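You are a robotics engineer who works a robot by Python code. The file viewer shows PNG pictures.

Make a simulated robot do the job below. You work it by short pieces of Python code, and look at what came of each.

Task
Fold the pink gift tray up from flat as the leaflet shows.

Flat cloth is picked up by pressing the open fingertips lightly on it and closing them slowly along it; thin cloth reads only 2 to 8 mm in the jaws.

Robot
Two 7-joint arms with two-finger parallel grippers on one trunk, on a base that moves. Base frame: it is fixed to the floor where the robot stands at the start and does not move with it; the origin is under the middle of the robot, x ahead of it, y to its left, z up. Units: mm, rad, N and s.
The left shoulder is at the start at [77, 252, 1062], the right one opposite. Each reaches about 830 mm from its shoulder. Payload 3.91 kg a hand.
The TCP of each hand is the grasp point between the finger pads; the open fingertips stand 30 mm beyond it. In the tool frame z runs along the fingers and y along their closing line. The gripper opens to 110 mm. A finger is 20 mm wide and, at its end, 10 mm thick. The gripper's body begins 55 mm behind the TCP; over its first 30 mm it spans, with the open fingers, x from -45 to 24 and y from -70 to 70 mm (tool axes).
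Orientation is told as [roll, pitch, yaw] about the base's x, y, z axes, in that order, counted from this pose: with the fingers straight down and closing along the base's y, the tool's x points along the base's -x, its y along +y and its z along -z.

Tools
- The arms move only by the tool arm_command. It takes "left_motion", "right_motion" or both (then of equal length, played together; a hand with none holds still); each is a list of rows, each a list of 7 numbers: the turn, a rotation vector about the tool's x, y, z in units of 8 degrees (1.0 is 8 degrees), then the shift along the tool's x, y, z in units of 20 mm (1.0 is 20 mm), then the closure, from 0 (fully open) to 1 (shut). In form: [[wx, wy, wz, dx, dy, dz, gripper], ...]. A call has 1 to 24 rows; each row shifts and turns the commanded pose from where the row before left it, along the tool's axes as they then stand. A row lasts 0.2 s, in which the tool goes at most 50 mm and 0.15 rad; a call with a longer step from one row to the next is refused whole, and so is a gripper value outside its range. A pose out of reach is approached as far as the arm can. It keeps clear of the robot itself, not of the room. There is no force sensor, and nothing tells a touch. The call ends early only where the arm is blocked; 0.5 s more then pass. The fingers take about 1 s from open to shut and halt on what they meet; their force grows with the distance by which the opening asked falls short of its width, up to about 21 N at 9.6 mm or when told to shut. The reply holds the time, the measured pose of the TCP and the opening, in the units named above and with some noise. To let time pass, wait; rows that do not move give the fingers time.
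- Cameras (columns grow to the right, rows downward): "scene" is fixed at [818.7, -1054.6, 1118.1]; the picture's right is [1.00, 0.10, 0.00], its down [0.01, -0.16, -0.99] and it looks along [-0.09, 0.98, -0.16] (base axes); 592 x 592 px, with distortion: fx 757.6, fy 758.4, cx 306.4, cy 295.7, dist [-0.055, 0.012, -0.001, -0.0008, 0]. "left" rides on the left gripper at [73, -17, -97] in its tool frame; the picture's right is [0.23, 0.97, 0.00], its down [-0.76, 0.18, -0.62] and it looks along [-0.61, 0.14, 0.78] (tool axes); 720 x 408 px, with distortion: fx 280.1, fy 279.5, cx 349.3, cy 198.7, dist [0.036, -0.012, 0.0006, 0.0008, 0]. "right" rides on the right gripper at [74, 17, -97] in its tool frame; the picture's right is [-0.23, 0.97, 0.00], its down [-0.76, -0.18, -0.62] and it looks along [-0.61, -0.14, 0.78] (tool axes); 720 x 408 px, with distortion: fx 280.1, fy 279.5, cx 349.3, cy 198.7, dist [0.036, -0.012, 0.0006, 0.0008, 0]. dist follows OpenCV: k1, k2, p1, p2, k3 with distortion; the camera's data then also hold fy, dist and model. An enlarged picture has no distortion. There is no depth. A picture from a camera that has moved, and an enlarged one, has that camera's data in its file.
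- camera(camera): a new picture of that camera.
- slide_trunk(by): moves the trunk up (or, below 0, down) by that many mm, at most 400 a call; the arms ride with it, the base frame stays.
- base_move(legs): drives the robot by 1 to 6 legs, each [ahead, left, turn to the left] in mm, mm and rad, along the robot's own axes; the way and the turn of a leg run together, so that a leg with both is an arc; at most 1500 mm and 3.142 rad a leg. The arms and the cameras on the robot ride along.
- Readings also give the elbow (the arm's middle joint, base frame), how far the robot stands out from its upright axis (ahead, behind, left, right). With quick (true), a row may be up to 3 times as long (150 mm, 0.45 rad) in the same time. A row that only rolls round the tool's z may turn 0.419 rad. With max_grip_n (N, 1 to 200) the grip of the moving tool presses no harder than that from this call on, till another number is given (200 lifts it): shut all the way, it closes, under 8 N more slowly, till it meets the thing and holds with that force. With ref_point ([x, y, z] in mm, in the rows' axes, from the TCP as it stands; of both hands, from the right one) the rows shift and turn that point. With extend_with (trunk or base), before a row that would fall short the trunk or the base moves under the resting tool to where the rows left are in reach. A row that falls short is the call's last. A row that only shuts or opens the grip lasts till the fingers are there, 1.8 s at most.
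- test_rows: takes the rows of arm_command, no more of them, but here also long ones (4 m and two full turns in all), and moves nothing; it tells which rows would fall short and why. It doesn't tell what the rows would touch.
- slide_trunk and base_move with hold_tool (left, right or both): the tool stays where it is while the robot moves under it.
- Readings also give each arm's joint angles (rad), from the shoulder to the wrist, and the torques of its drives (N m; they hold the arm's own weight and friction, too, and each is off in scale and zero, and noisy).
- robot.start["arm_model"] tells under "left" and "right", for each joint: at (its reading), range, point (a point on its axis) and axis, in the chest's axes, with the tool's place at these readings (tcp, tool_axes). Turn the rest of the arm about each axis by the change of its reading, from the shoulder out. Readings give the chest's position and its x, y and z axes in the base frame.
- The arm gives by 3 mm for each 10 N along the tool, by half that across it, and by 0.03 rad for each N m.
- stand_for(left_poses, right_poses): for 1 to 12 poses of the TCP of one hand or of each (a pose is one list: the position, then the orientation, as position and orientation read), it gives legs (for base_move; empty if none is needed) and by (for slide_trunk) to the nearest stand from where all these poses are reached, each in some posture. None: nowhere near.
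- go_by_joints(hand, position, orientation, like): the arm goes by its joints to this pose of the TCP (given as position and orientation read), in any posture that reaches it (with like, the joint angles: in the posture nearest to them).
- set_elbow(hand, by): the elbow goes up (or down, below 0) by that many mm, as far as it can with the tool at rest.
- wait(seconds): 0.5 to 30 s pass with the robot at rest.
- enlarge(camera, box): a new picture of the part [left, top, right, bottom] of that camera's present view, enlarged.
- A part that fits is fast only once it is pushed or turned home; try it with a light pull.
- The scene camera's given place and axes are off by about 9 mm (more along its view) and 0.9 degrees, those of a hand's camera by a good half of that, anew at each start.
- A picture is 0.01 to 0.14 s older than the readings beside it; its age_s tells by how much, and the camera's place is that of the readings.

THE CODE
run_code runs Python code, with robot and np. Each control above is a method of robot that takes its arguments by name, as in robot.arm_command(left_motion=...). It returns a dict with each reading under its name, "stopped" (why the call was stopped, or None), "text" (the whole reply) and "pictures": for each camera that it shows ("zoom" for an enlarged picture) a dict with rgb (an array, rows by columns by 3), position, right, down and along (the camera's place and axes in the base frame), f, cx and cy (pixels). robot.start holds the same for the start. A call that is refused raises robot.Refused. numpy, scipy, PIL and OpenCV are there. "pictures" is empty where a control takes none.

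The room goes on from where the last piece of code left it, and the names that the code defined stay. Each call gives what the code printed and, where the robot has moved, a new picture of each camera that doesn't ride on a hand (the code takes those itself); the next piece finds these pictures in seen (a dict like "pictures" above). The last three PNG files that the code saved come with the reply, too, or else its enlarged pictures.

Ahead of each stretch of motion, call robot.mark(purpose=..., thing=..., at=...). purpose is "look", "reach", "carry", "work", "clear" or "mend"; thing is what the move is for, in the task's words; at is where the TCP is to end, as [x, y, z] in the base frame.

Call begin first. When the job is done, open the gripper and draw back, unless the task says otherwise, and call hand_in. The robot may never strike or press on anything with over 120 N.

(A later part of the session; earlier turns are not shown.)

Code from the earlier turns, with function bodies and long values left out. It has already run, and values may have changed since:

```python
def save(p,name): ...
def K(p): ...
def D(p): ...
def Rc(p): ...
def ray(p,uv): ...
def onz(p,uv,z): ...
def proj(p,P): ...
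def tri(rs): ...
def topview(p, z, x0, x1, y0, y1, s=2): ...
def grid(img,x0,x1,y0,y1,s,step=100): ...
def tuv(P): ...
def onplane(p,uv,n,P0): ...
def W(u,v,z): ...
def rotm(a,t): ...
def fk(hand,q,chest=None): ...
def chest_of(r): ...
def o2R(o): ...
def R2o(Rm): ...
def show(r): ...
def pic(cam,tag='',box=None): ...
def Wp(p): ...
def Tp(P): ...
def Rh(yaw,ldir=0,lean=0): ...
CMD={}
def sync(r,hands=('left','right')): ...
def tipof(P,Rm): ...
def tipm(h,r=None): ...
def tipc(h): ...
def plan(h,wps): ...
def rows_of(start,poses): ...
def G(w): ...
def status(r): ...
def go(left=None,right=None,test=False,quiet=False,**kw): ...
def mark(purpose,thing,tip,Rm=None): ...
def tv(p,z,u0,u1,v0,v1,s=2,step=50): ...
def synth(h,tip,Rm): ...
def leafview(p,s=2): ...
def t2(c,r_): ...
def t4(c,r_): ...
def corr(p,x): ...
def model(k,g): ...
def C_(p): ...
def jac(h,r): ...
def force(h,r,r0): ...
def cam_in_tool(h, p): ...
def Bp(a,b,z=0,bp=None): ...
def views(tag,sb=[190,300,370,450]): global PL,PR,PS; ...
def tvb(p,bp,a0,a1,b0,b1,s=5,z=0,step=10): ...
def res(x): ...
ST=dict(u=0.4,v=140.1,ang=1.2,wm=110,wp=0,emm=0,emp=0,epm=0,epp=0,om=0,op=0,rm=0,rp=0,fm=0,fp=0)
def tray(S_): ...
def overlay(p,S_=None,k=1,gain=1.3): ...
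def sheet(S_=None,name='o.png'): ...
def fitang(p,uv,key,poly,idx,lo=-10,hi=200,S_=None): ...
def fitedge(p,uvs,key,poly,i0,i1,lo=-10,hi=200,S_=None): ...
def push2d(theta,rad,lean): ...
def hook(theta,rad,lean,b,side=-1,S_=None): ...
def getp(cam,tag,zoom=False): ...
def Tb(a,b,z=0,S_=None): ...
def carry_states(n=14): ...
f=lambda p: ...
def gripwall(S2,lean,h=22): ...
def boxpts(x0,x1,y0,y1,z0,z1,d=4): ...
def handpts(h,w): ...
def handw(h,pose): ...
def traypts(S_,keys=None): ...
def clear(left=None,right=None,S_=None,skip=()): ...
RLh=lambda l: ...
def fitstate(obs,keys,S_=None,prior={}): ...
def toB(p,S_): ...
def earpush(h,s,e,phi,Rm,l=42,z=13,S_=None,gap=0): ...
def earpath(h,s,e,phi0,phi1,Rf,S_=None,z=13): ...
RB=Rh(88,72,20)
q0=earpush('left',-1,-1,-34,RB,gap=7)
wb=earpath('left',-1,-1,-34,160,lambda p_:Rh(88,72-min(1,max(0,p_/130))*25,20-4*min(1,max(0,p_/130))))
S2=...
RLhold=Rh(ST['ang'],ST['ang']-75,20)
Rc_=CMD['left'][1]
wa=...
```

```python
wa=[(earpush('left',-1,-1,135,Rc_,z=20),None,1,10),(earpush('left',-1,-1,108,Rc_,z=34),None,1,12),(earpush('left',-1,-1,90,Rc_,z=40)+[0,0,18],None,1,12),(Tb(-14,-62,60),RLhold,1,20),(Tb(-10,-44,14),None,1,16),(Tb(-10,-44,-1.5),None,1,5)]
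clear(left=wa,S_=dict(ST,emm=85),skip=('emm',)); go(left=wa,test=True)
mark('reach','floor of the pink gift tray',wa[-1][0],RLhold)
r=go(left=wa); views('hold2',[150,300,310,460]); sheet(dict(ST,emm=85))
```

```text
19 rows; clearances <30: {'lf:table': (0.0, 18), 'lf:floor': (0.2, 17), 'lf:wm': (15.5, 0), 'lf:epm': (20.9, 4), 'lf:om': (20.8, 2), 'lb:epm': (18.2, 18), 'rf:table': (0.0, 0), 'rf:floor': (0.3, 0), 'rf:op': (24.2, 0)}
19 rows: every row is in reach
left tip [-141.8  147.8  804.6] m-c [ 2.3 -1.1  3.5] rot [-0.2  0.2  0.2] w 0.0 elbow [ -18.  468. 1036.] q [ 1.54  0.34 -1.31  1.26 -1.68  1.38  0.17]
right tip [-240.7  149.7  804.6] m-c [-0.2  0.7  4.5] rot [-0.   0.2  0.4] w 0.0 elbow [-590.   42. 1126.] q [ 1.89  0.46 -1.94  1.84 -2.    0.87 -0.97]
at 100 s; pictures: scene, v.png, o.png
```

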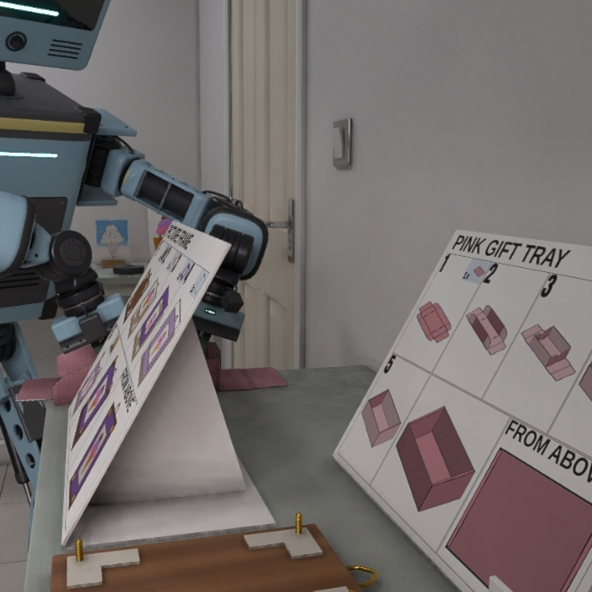

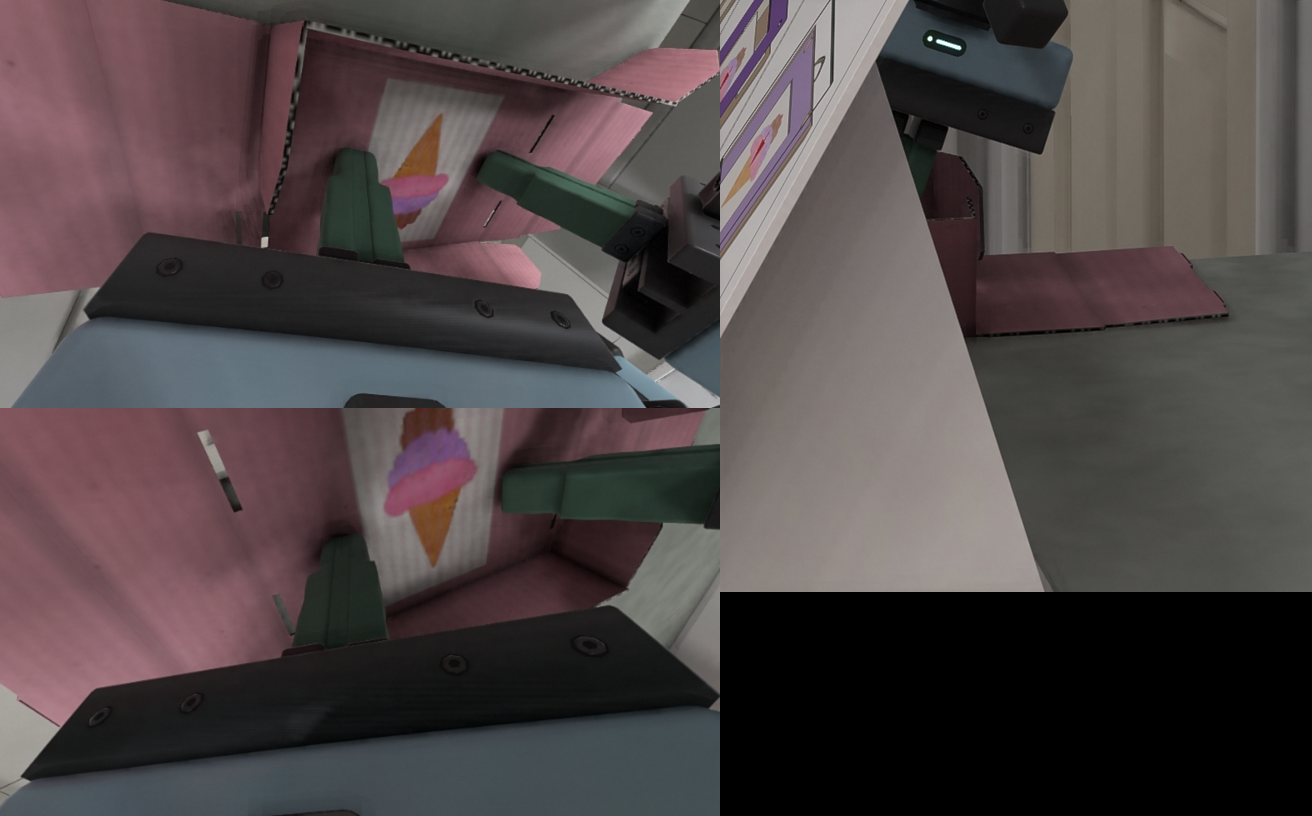

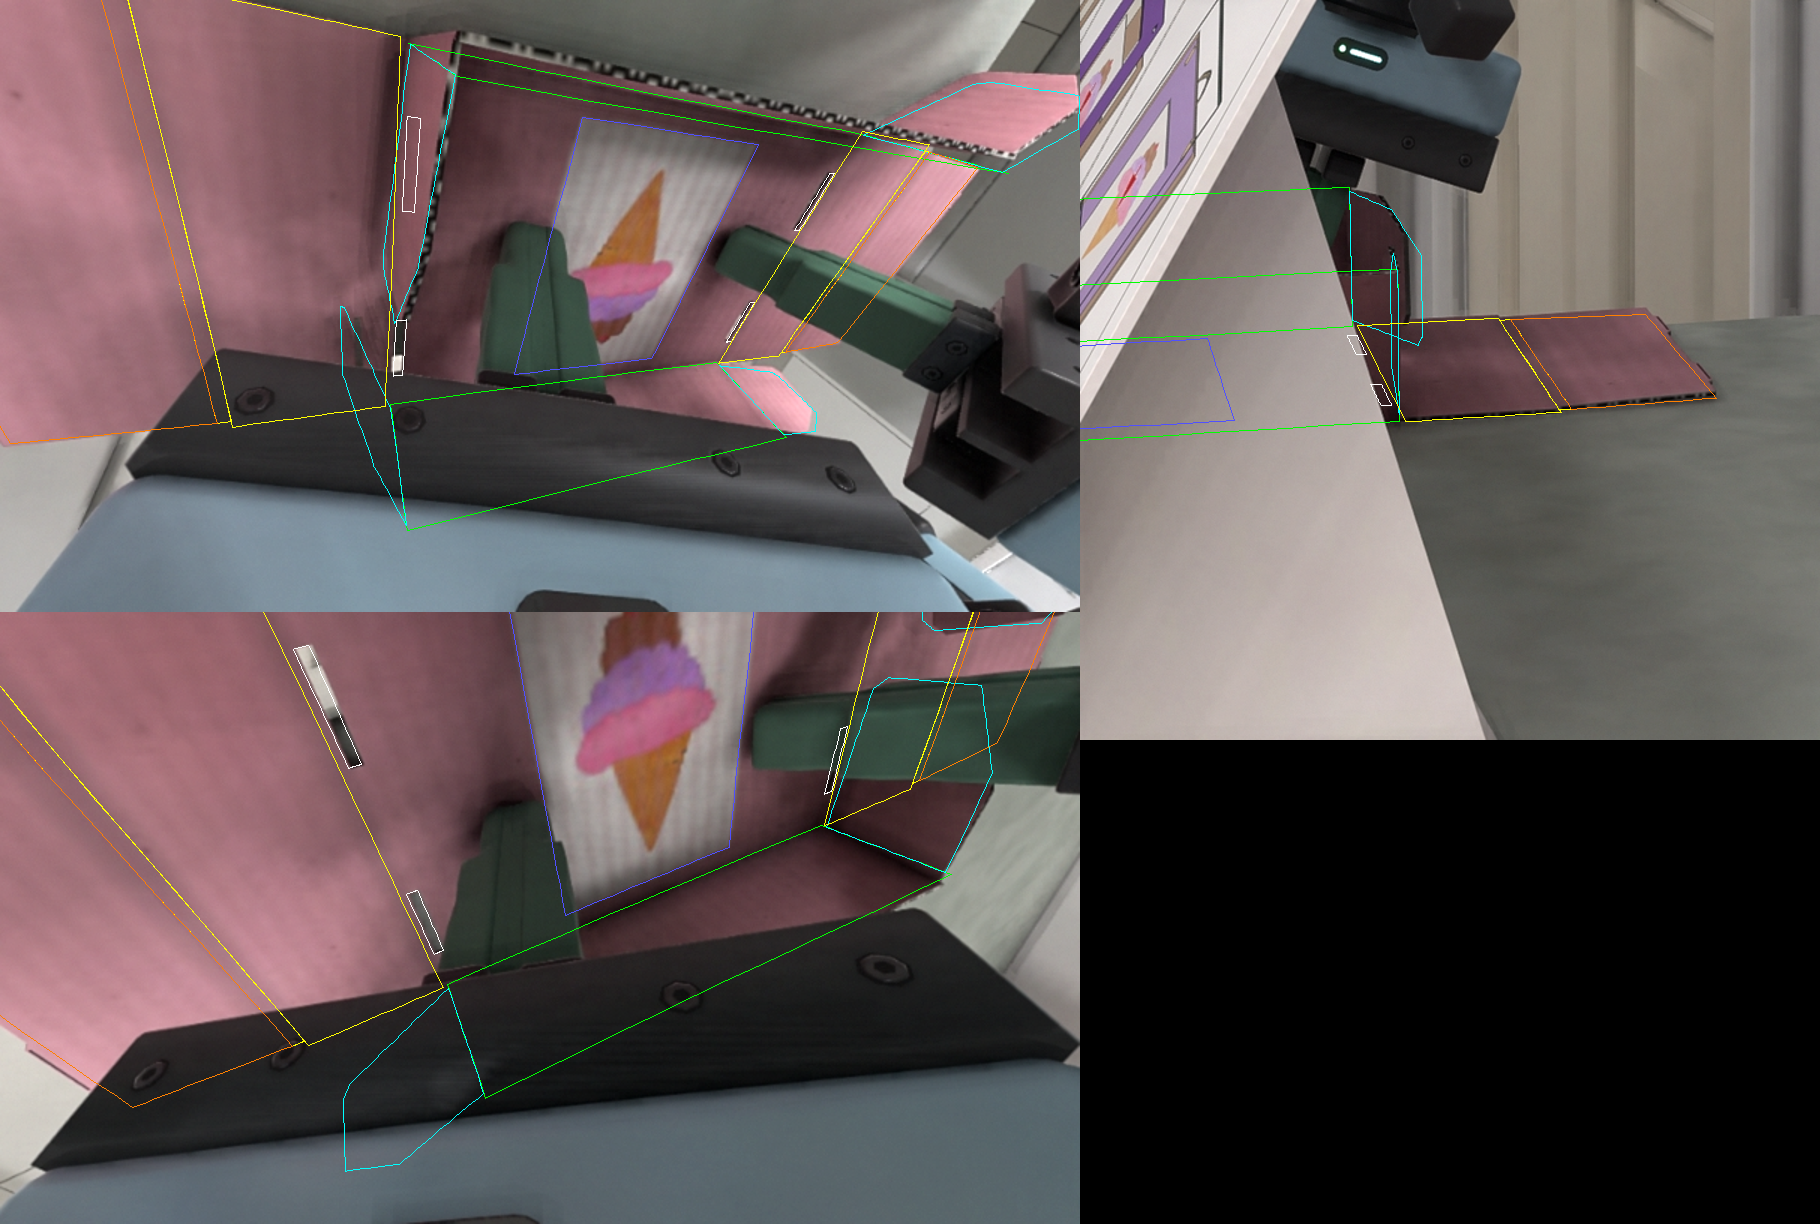

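```python
ST.update(emm=87,epm=76,wm=85,emp=-27)
RC=Rh(-92,175,18)
q0=earpush('right',-1,1,-27,RC,l=47,gap=6)
wa=[(Tb(-14,58,30),None,1,15),(Tb(-40,100,72),RC,1,25),(q0+[0,0,56],None,1,25),(q0,None,1,15)]
wb=earpath('right',-1,1,-27,162,lambda p_:RC)
clear(right=wa,S_=ST); clear(right=wa+wb,S_=ST,skip=('emp',)); go(right=wa+wb,test=True); print(q0.round(1))
```

```text
14 rows; clearances <30: {'lf:table': (0.0, 0), 'lf:floor': (0.3, 0), 'lf:emm': (19.2, 0), 'lb:emm': (22.0, 0), 'lb:epm': (18.6, 0), 'r:leaflet': (2.1, 13), 'rf:table': (7.2, 0), 'rf:floor': (5.6, 0), 'rf:wm': (23.5, 6), 'rf:emp': (9.1, 13)}
36 rows; clearances <30: {'lf:table': (0.0, 0), 'lf:floor': (0.3, 0), 'lf:emm': (19.2, 0), 'lb:emm': (22.0, 0), 'lb:epm': (18.6, 0), 'r:leaflet': (2.1, 13), 'rf:table': (7.2, 0), 'rf:floor': (5.6, 0), 'rf:wm': (15.2, 35), 'rf:op': (10.8, 29), 'rf:rp': (10.8, 20), 'rf:fp': (11.7, 19)}
36 rows: every row is in reach
[-313.    50.2  815.6]
at 100 s; pictures: scene
```

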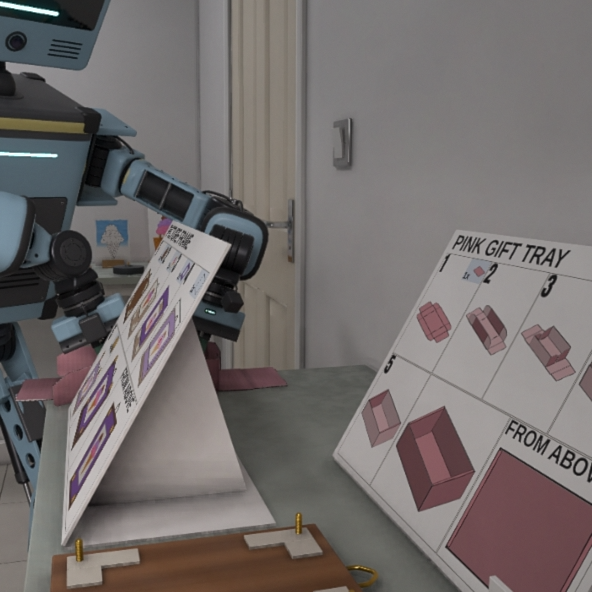

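```python
RC=Rh(-92,172,20)
q0=earpush('right',-1,1,-27,RC,l=61,z=20,gap=3)
wa=[(Tb(-14,58,30),None,1,15),(Tb(-40,105,72),RC,1,25),(q0+[-6,0,48],None,1,25),(q0,None,1,12)]
wb=[(earpush('right',-1,1,-10,RC,l=56,z=18),RC,1,9),(earpush('right',-1,1,10,RC,l=48,z=15),RC,1,10)]+earpath('right',-1,1,20,162,lambda p_:RC)
clear(right=wa,S_=ST); clear(right=wa+wb,S_=ST,skip=('emp',)); go(right=wa+wb,test=True); print(q0.round(1))
```

```text
15 rows; clearances <30: {'lf:table': (0.0, 0), 'lf:floor': (0.3, 0), 'lf:emm': (19.2, 0), 'lb:emm': (22.0, 0), 'lb:epm': (18.6, 0), 'r:leaflet': (14.0, 14), 'rf:table': (7.2, 0), 'rf:floor': (5.6, 0), 'rf:wm': (26.7, 6), 'rf:emp': (11.0, 14)}
38 rows; clearances <30: {'lf:table': (0.0, 0), 'lf:floor': (0.3, 0), 'lf:emm': (19.2, 0), 'lb:emm': (22.0, 0), 'lb:epm': (18.6, 0), 'r:leaflet': (14.0, 14), 'rf:table': (7.2, 0), 'rf:floor': (5.6, 0), 'rf:wm': (15.0, 37), 'rf:op': (10.2, 26), 'rf:rp': (10.3, 22), 'rf:fp': (11.3, 22)}
38 rows: every row is in reach
[-327.6   47.6  822.6]
at 100 s; pictures: scene
```

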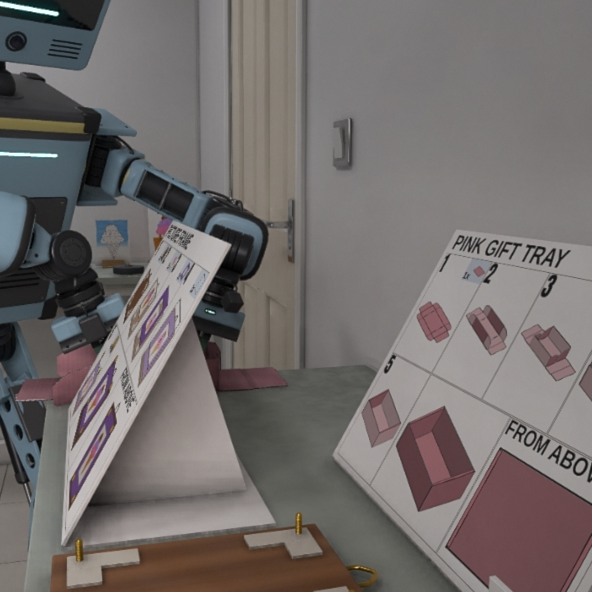

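```python
q0=q0+[0,4,0]
wa=[(Tb(-14,58,30),None,1,15),(Tb(-40,105,72),RC,1,25),(q0+[-6,0,48],None,1,25),(q0+[-3,0,22],None,1,12)]
mark('reach','far front corner flap (ear) of the pink gift tray',q0,RC)
r=go(right=wa); views('ear3',[0,310,160,470]); sheet()
print('leaflet corner px',proj(C_(PR),Wp((-318,38,800))),'q0 px',proj(C_(PR),Wp(q0)))
```

```text
left tip [-141.8  147.6  804.5] m-c [ 2.3 -1.3  3.4] rot [-0.4  0.1  0.2] w 0.0 elbow [ -18.  467. 1036.] q [ 1.54  0.34 -1.31  1.25 -1.68  1.38  0.17]
right tip [-329.3   51.5  845.2] m-c [ 1.3 -0.1  0.6] rot [ 0.  -0.   0.1] w 0.0 elbow [-689.   32. 1162.] q [ 2.01  0.78 -1.96  1.92 -1.84  0.89 -1.25]
leaflet corner px [[341.91708567 127.78786943]] q0 px [[332.44341688 127.02037193]]
at 103 s; pictures: scene, v.png, o.png
```

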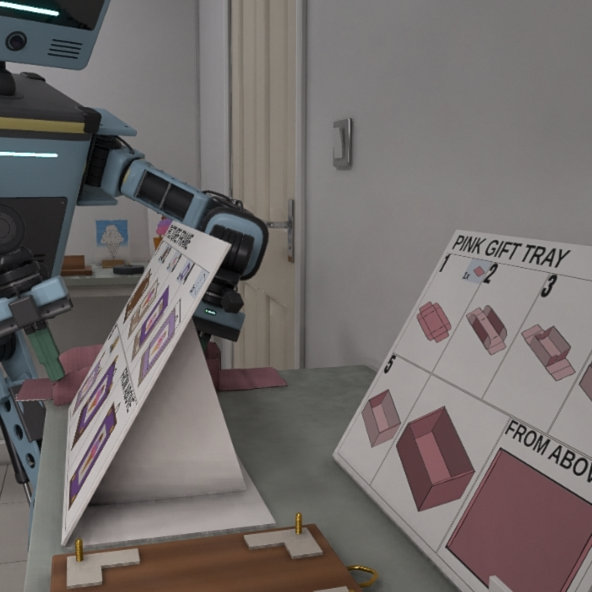

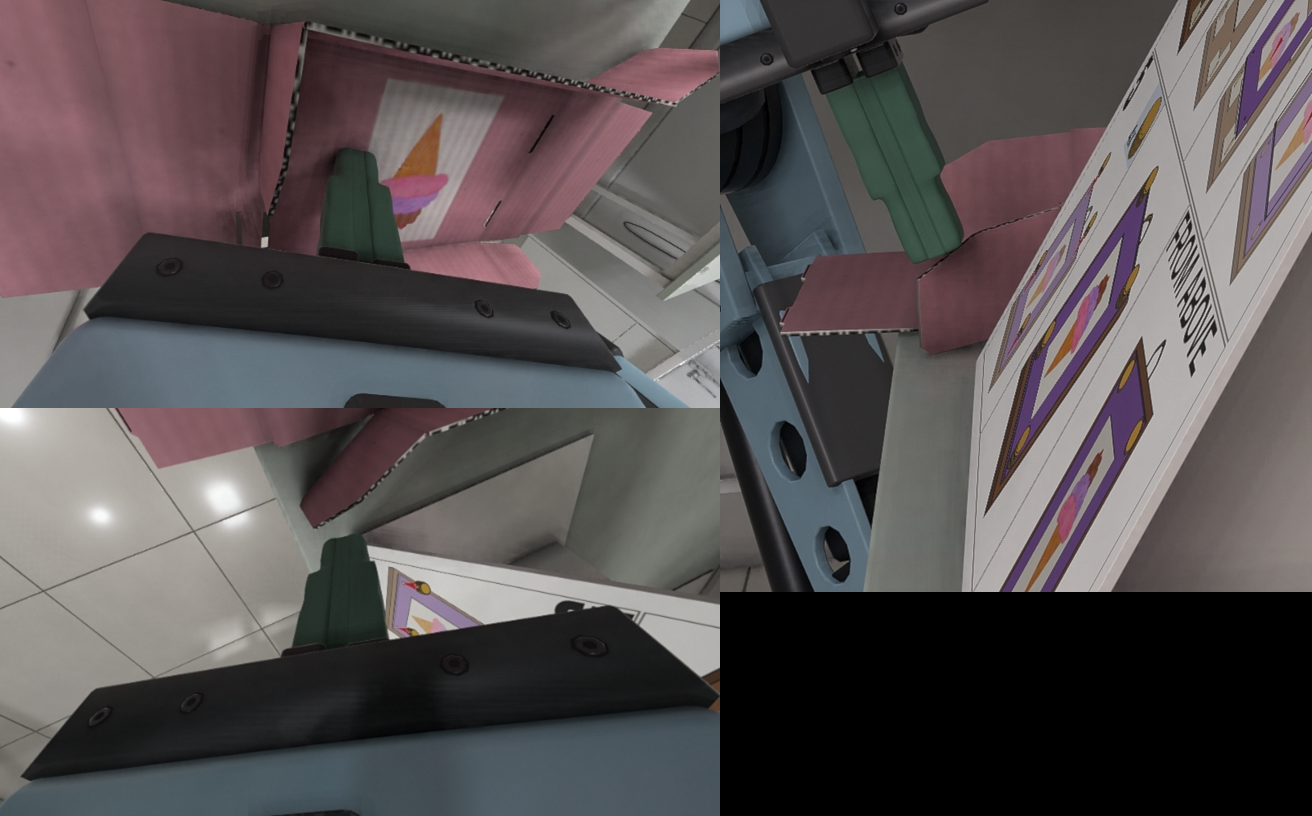

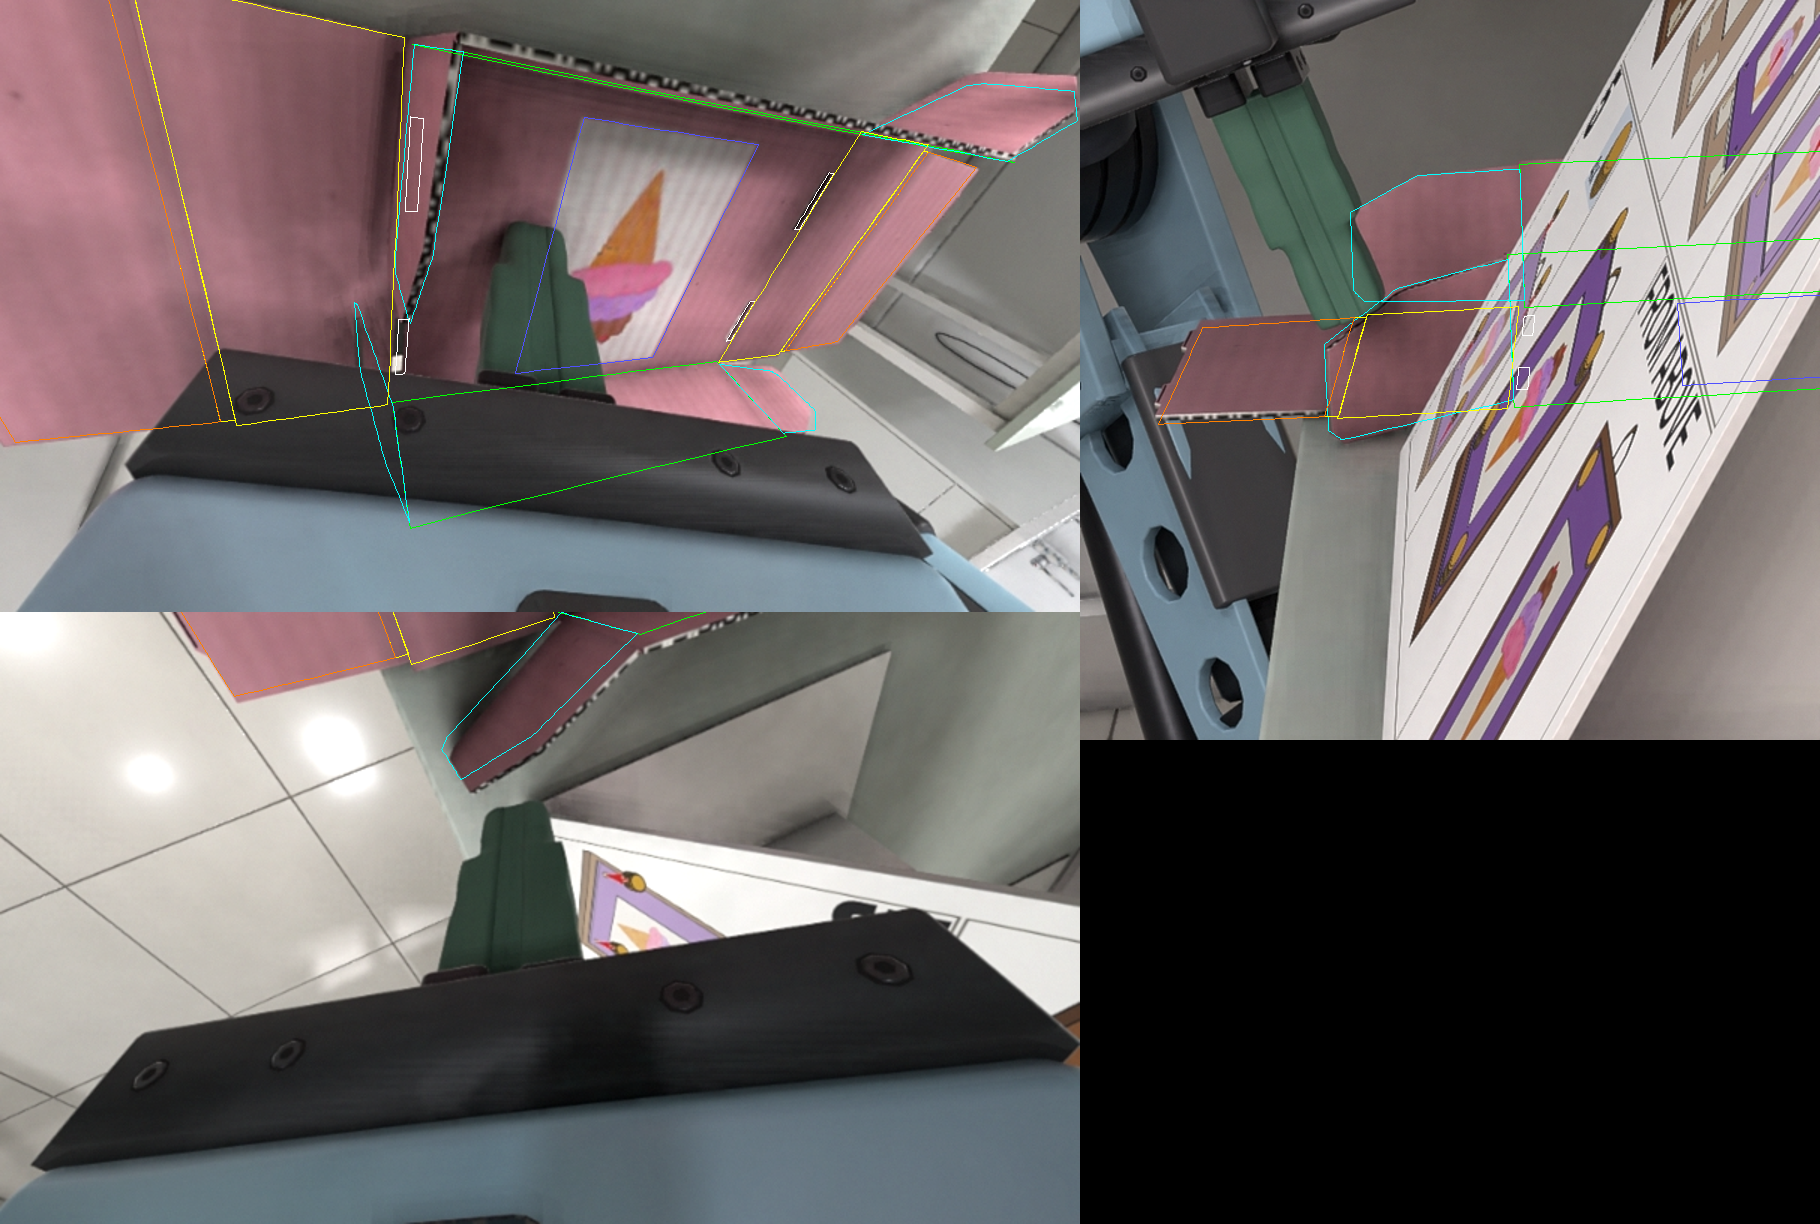

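```python
ST.update(wm=83.5,v=160.0)
wb=[(q0+[-1,-1.5,1],None,1,10),(earpush('right',-1,1,-10,RC,l=56,z=19),RC,1,9),(earpush('right',-1,1,10,RC,l=48,z=15),RC,1,10)]+earpath('right',-1,1,20,163,lambda p_:RC)
mark('work','far front corner flap (ear) of the pink gift tray',wb[-1][0],RC)
r=go(right=wb); views('ear3b',[0,310,160,470]); sheet(dict(ST,emp=160))
```

```text
left tip [-140.4  147.2  804.3] m-c [ 3.7 -1.8  3.2] rot [-0.2  0.2  0.2] w 0.0 elbow [ -20.  470. 1035.] q [ 1.55  0.34 -1.32  1.26 -1.67  1.37  0.17]
right tip [-244.   118.2  815.4] m-c [ 1.8 -1.2 -0.2] rot [ 0.1 -0.   0. ] w 0.0 elbow [-593.   40. 1128.] q [ 1.9   0.48 -1.91  1.8  -1.96  0.94 -1.01]
at 109 s; pictures: scene, v.png, o.png
```

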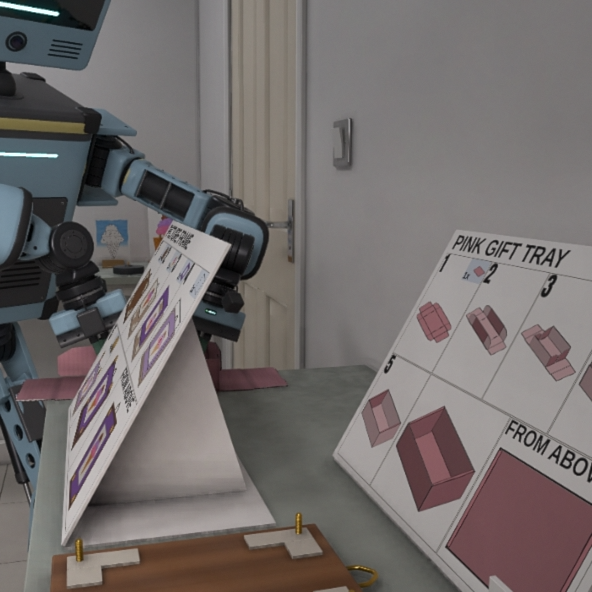

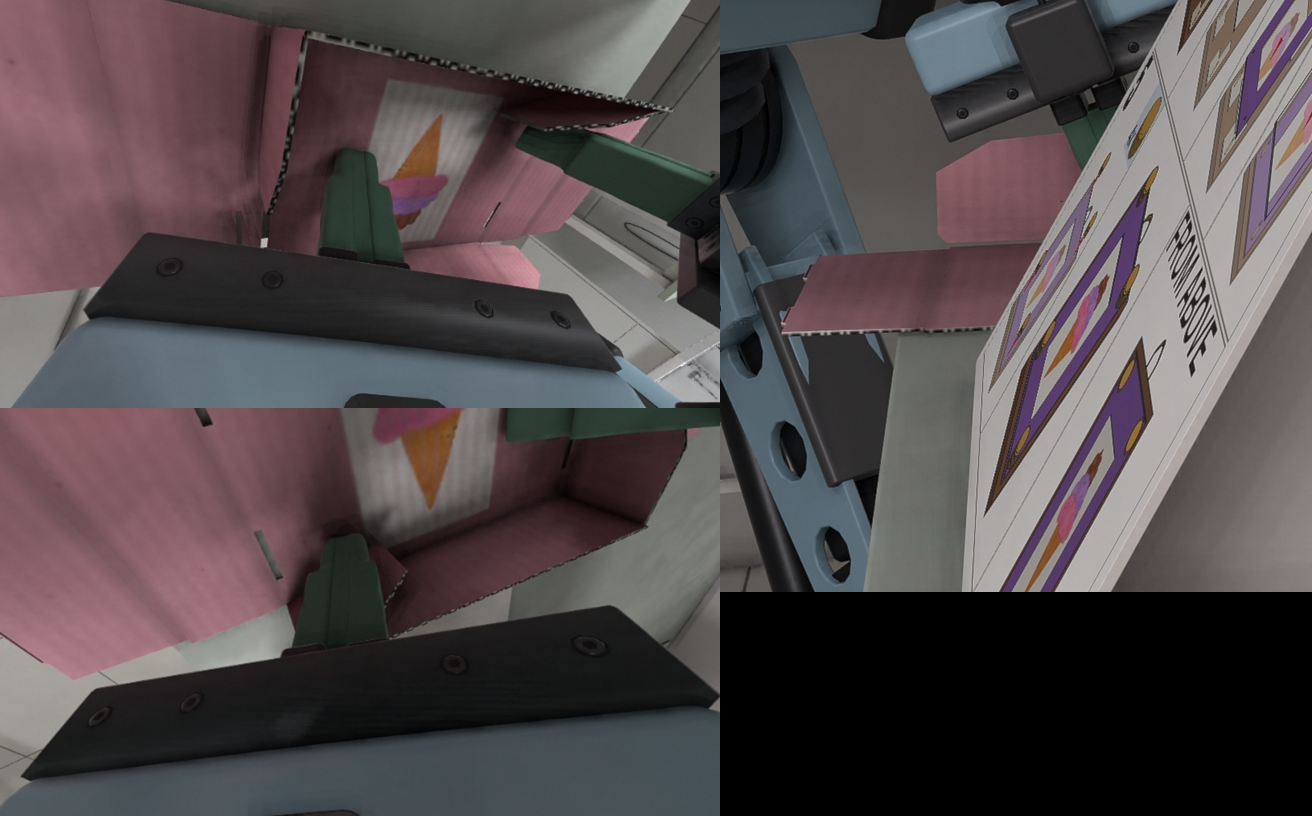

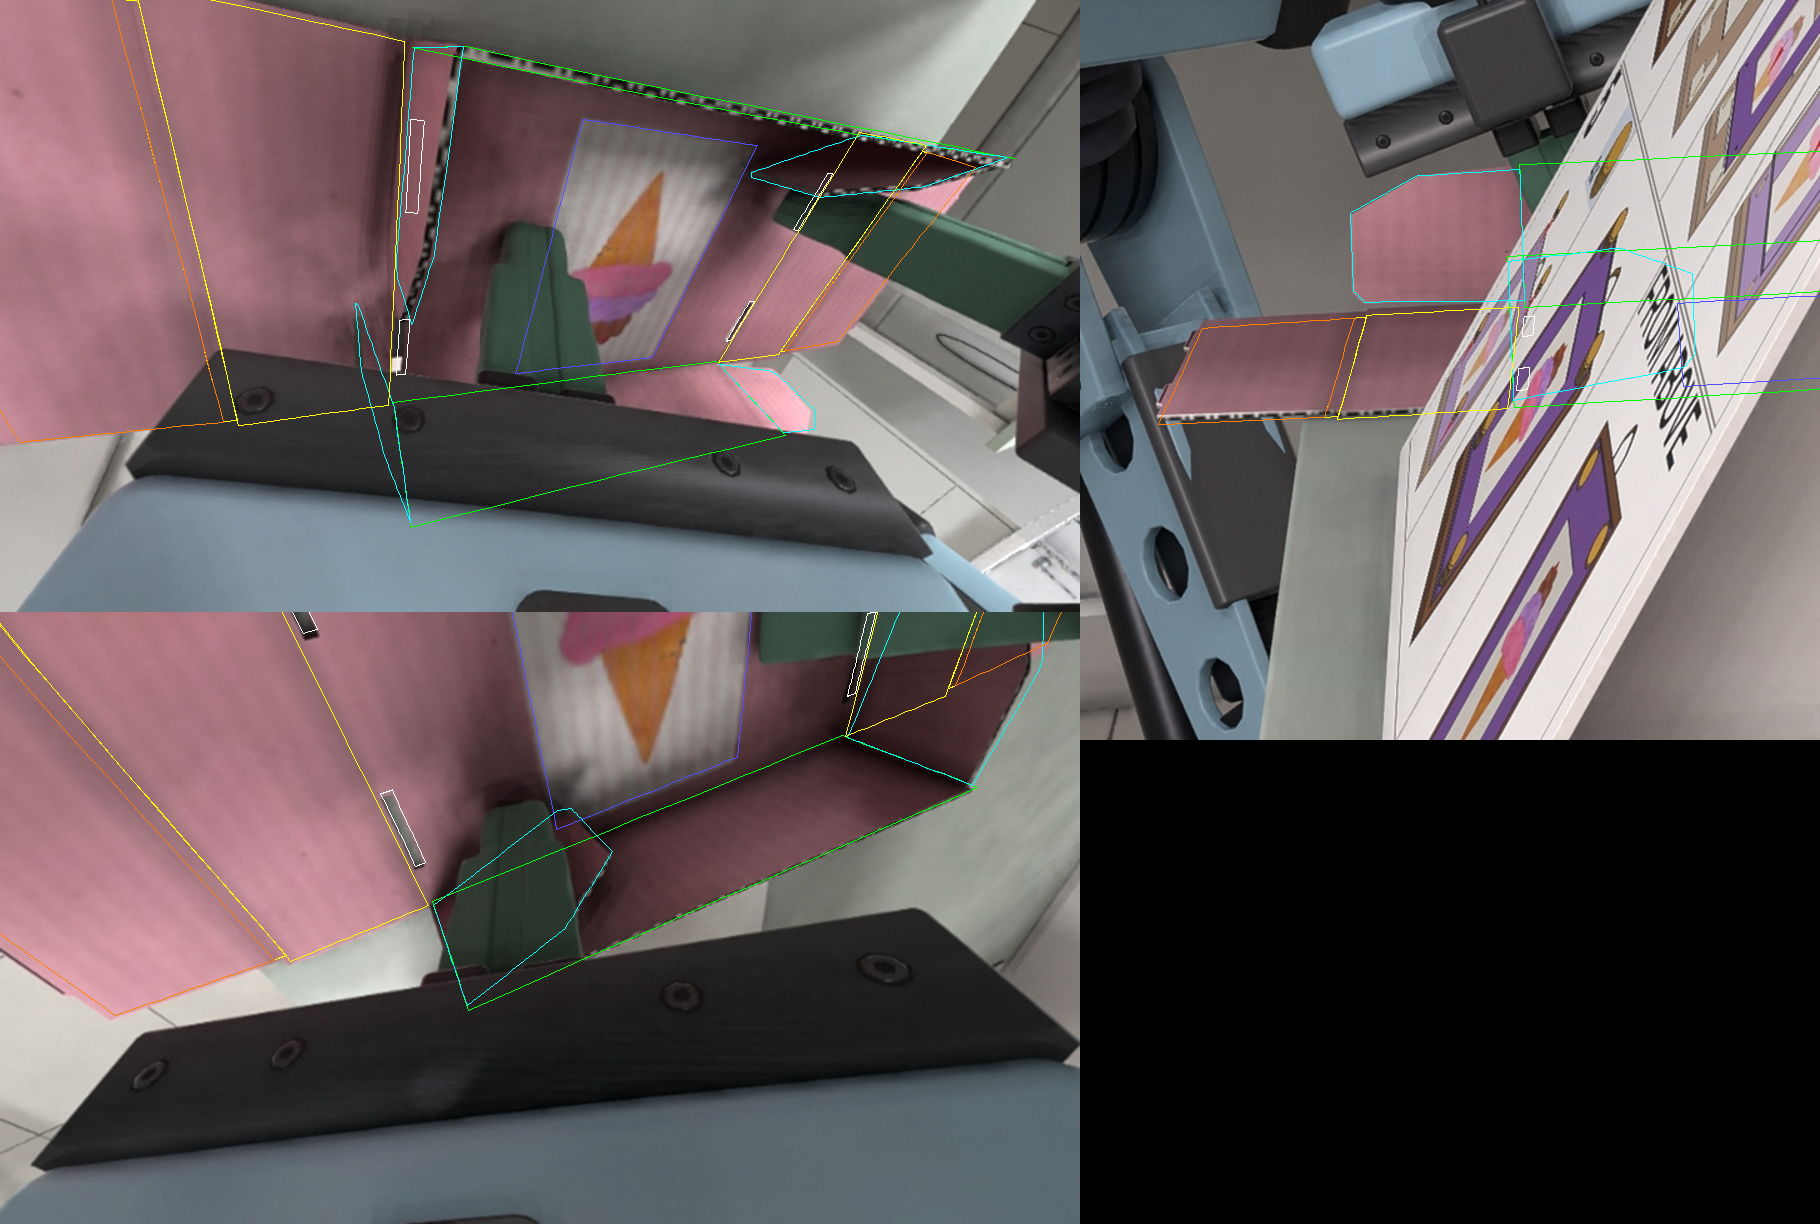

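```python
ST.update(wm=85)
RD=Rh(-92,178,16)
q0=earpush('right',1,1,-14,RD,l=44,gap=7)
wa=[(earpush('right',-1,1,130,RC,z=18),None,1,10),(earpush('right',-1,1,100,RC,z=28),None,1,12),(Tb(-15,118,48),None,1,15),(Tb(55,124,68),RD,1,25),(q0+[0,0,50],None,1,25),(q0,None,1,18)]
wb=earpath('right',1,1,-14,163,lambda p_:RD)
clear(right=wa,S_=dict(ST,emp=80),skip=('emp',)); clear(right=wa+wb,S_=dict(ST,emp=80),skip=('epp',)); go(right=wa+wb,test=True)
```

```text
16 rows; clearances <30: {'lf:table': (0.0, 0), 'lf:floor': (0.8, 0), 'lf:emm': (19.3, 0), 'lb:emm': (22.2, 0), 'lb:epm': (18.4, 0), 'rf:table': (13.5, 0), 'rf:floor': (11.9, 0), 'rf:wm': (19.5, 0), 'rf:wp': (29.5, 10), 'rf:epp': (9.2, 15), 'rf:op': (17.5, 2)}
38 rows; clearances <30: {'lf:table': (0.0, 0), 'lf:floor': (0.8, 0), 'lf:emm': (19.3, 0), 'lb:emm': (22.2, 0), 'lb:epm': (18.4, 0), 'rf:table': (12.8, 24), 'rf:floor': (11.2, 32), 'rf:wm': (19.5, 0), 'rf:emp': (0.2, 4), 'rf:wp': (14.8, 37), 'rf:op': (11.2, 20), 'rf:rp': (11.3, 21), 'rf:fp': (12.3, 21)}
38 rows: every row is in reach
at 109 s; pictures: scene
```

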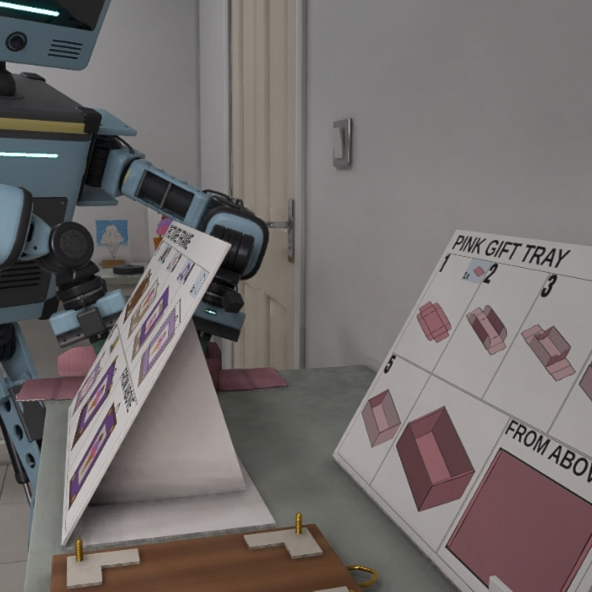

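```python
robot.wait(seconds=1.5)
mark('reach','near front corner flap (ear) of the pink gift tray',q0,RD)
r=go(right=wa,quiet=True)
mark('work','near front corner flap (ear) of the pink gift tray',wb[-1][0],RD)
r=go(right=wb); views('ear4',[0,310,160,470]); sheet(dict(ST,emp=80,epp=160))
```

```text
left tip [-140.3  147.   804.2] m-c [ 3.8 -1.9  3.1] rot [-0.2  0.2  0.2] w 0.0 elbow [ -17.  467. 1036.] q [ 1.55  0.34 -1.32  1.26 -1.67  1.37  0.17]
right tip [-242.8  203.3  815.6] m-c [ 0.  -0.4  0. ] rot [0.1 0.  0.1] w 0.0 elbow [-548.   55. 1133.] q [ 1.92  0.34 -1.93  1.9  -1.96  1.03 -0.79]
at 119 s; pictures: scene, v.png, o.png
```

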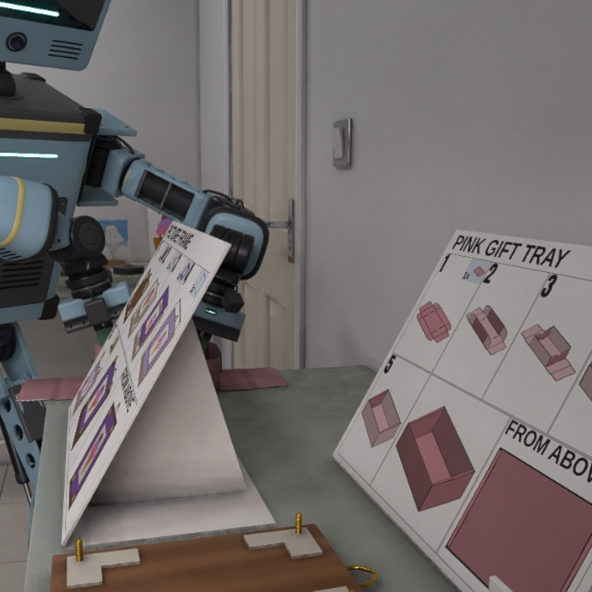

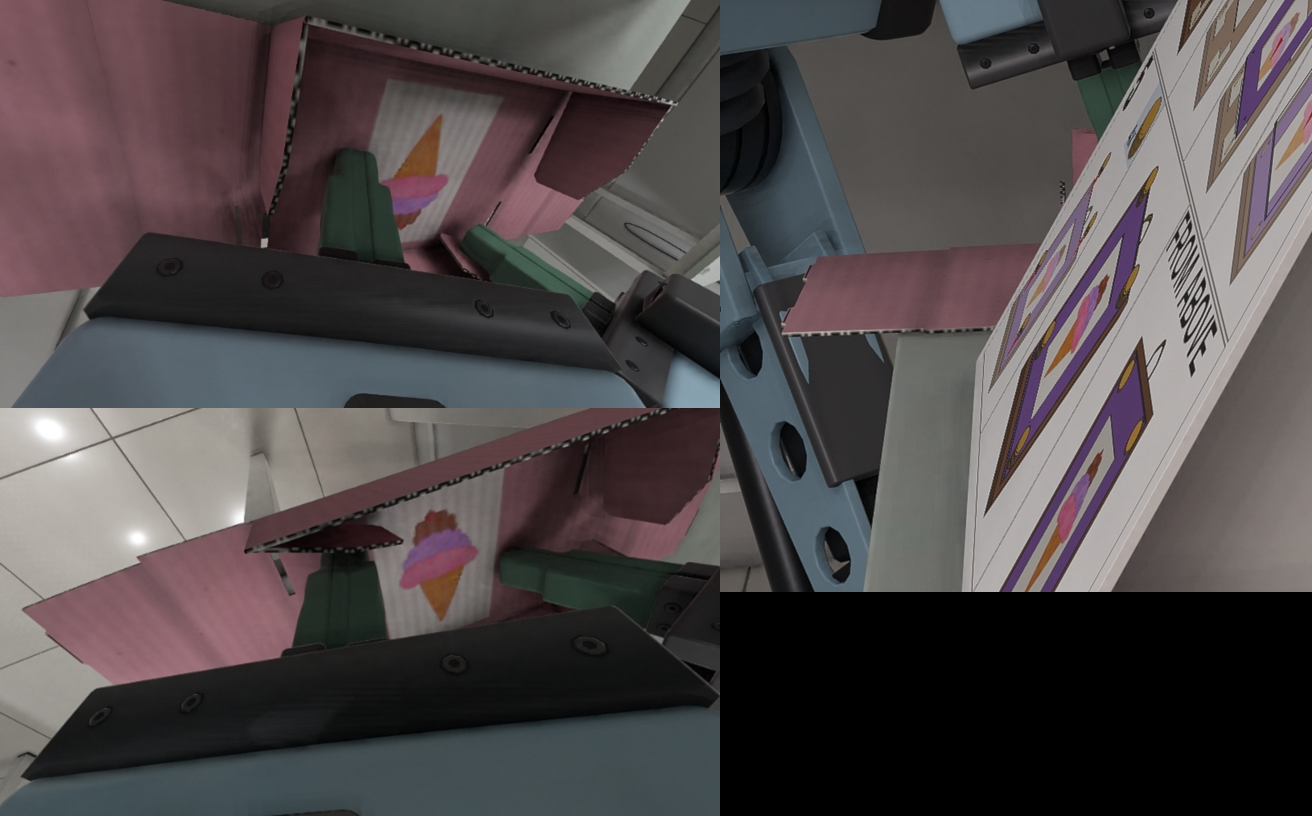

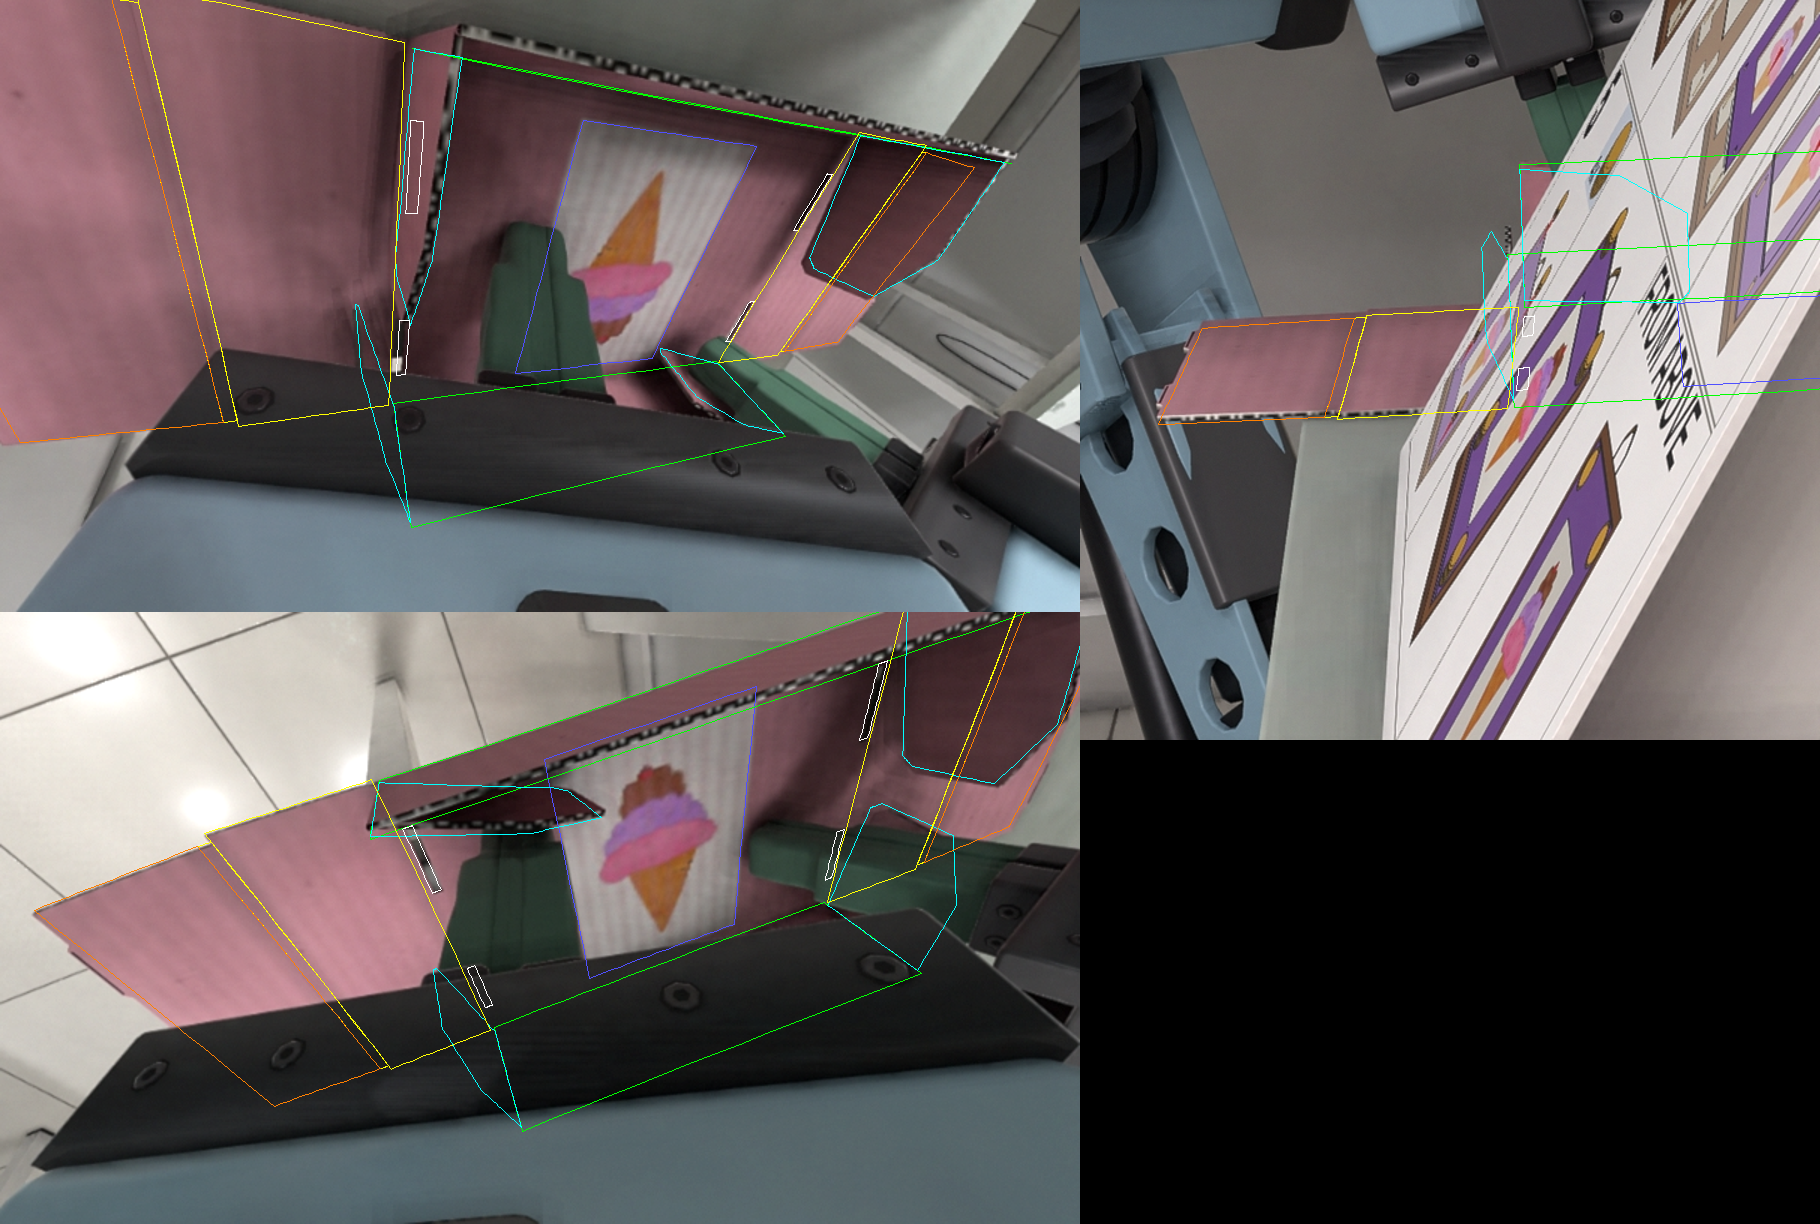

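```python
ST.update(wm=82,wp=84,emp=87,epp=87,epm=79)
def E(e,x,z,a=0,S_=None): return Tb(a,e*(95+x),z-1,S_)
def RE(e,lam,S_=None):
    an=(S_ or ST)['ang']; return Rh(an-180,an+90,lam) if e>0 else Rh(an,an-90,lam)
SN2=dict(ST,u=ST['u']-55,v=ST['v']+4)
wr=[(earpush('right',1,1,130,RD,z=18),None,1,10),(earpush('right',1,1,100,RD,z=28),None,1,12),(Tb(18,120,45),None,1,15),(E(1,95,52,0,SN2),RE(1,38),1,14),(E(1,128,32,0,SN2),RE(1,45),1,12)]
n0=len(plan('right',wr[:3])); print(n0,len(plan('right',wr)))
wl=[(None,None,1,10,n0),(tipc('left')+[-55,4,0],None,1,5)]
clear(left=wl,right=wr,S_=SN2); go(left=wl,right=wr,test=True)
```

```text
7 21
21 rows; clearances <30: {'lf:table': (0.0, 0), 'lf:floor': (0.3, 14), 'lf:emm': (0.3, 8), 'lf:epm': (5.6, 11), 'lf:om': (0.5, 6), 'lb:emm': (21.6, 18), 'lb:epm': (18.1, 18), 'rf:table': (14.5, 0), 'rf:floor': (13.0, 0), 'rf:emp': (12.7, 8), 'rf:wp': (22.5, 0), 'rf:epp': (0.7, 8)}
21 rows: right hand would fall short: row 17 (row 17: joint 4 at its end (1 is at the shoulder); short by 8.0 mm and 0.017 rad; another posture of the arm reaches the last pose; with extend_with the robot looks for a place from which the rows are in reach)
at 119 s; pictures: scene
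```

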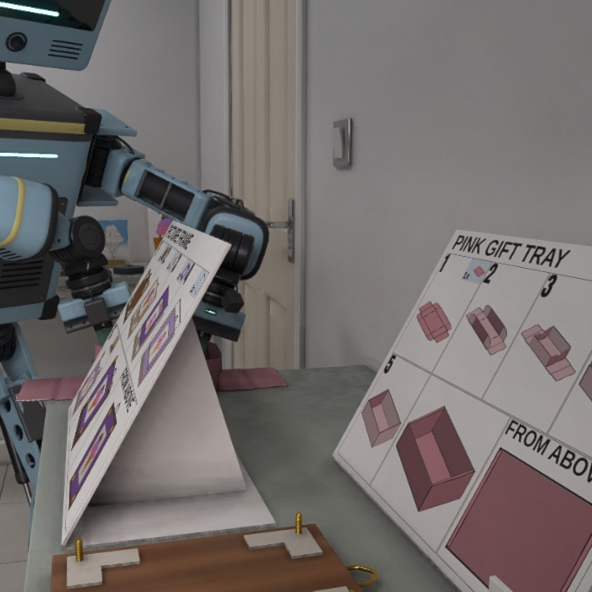

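```python
def ehook(e,theta,rad,lean,a=0,S_=None):
    c=push2d(theta,rad,lean); return E(e,c[0],c[1],a,S_)
wr=[(earpush('right',1,1,130,RD,z=18),None,1,10),(earpush('right',1,1,100,RD,z=28),None,1,12),(Tb(15,120,40),None,1,15),(E(1,95,32,-5),RE(1,38),1,22),(E(1,130,8,-5),RE(1,45),1,20),(ehook(1,-8,114,45,-5),None,1,15),(ehook(1,-14,97,45,-5),None,1,10)]
wu=[(ehook(1,t_,r_,45,-5),None,1,10) for t_,r_ in ((0,95),(15,93),(30,88),(42,72),(52,55),(62,44),(78,42),(92,42))]
clear(right=wr,S_=ST,skip=('epp',)); go(right=wr+wu,test=True)
mark('reach','front end wall of the pink gift tray',wr[-1][0],RE(1,45))
r=go(right=wr); views('hook3',[0,310,160,470]); sheet()
```

```text
20 rows; clearances <30: {'lf:table': (0.0, 0), 'lf:floor': (0.8, 0), 'lf:emm': (18.9, 0), 'lf:epm': (28.1, 0), 'lb:emm': (21.6, 0), 'lb:epm': (18.1, 0), 'rf:table': (14.5, 0), 'rf:floor': (12.9, 0), 'rf:emp': (19.3, 5), 'rf:wp': (20.5, 0), 'rf:op': (18.1, 2), 'rf:fp': (3.0, 19)}
41 rows: every row is in reach
left tip [-140.3  146.9  804.2] m-c [ 3.8 -2.   3.1] rot [-0.2  0.2  0.1] w 0.0 elbow [ -17.  468. 1034.] q [ 1.55  0.34 -1.32  1.26 -1.67  1.37  0.17]
right tip [-383.1  162.4  770.4] m-c [0.6 0.1 0.3] rot [ 0.2 -0.2  0.4] w 0.0 elbow [-817.   94. 1033.] q [ 1.2   1.07 -1.59  2.23 -2.81  0.59 -0.88]
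at 123 s; pictures: scene, v.png, o.png
```

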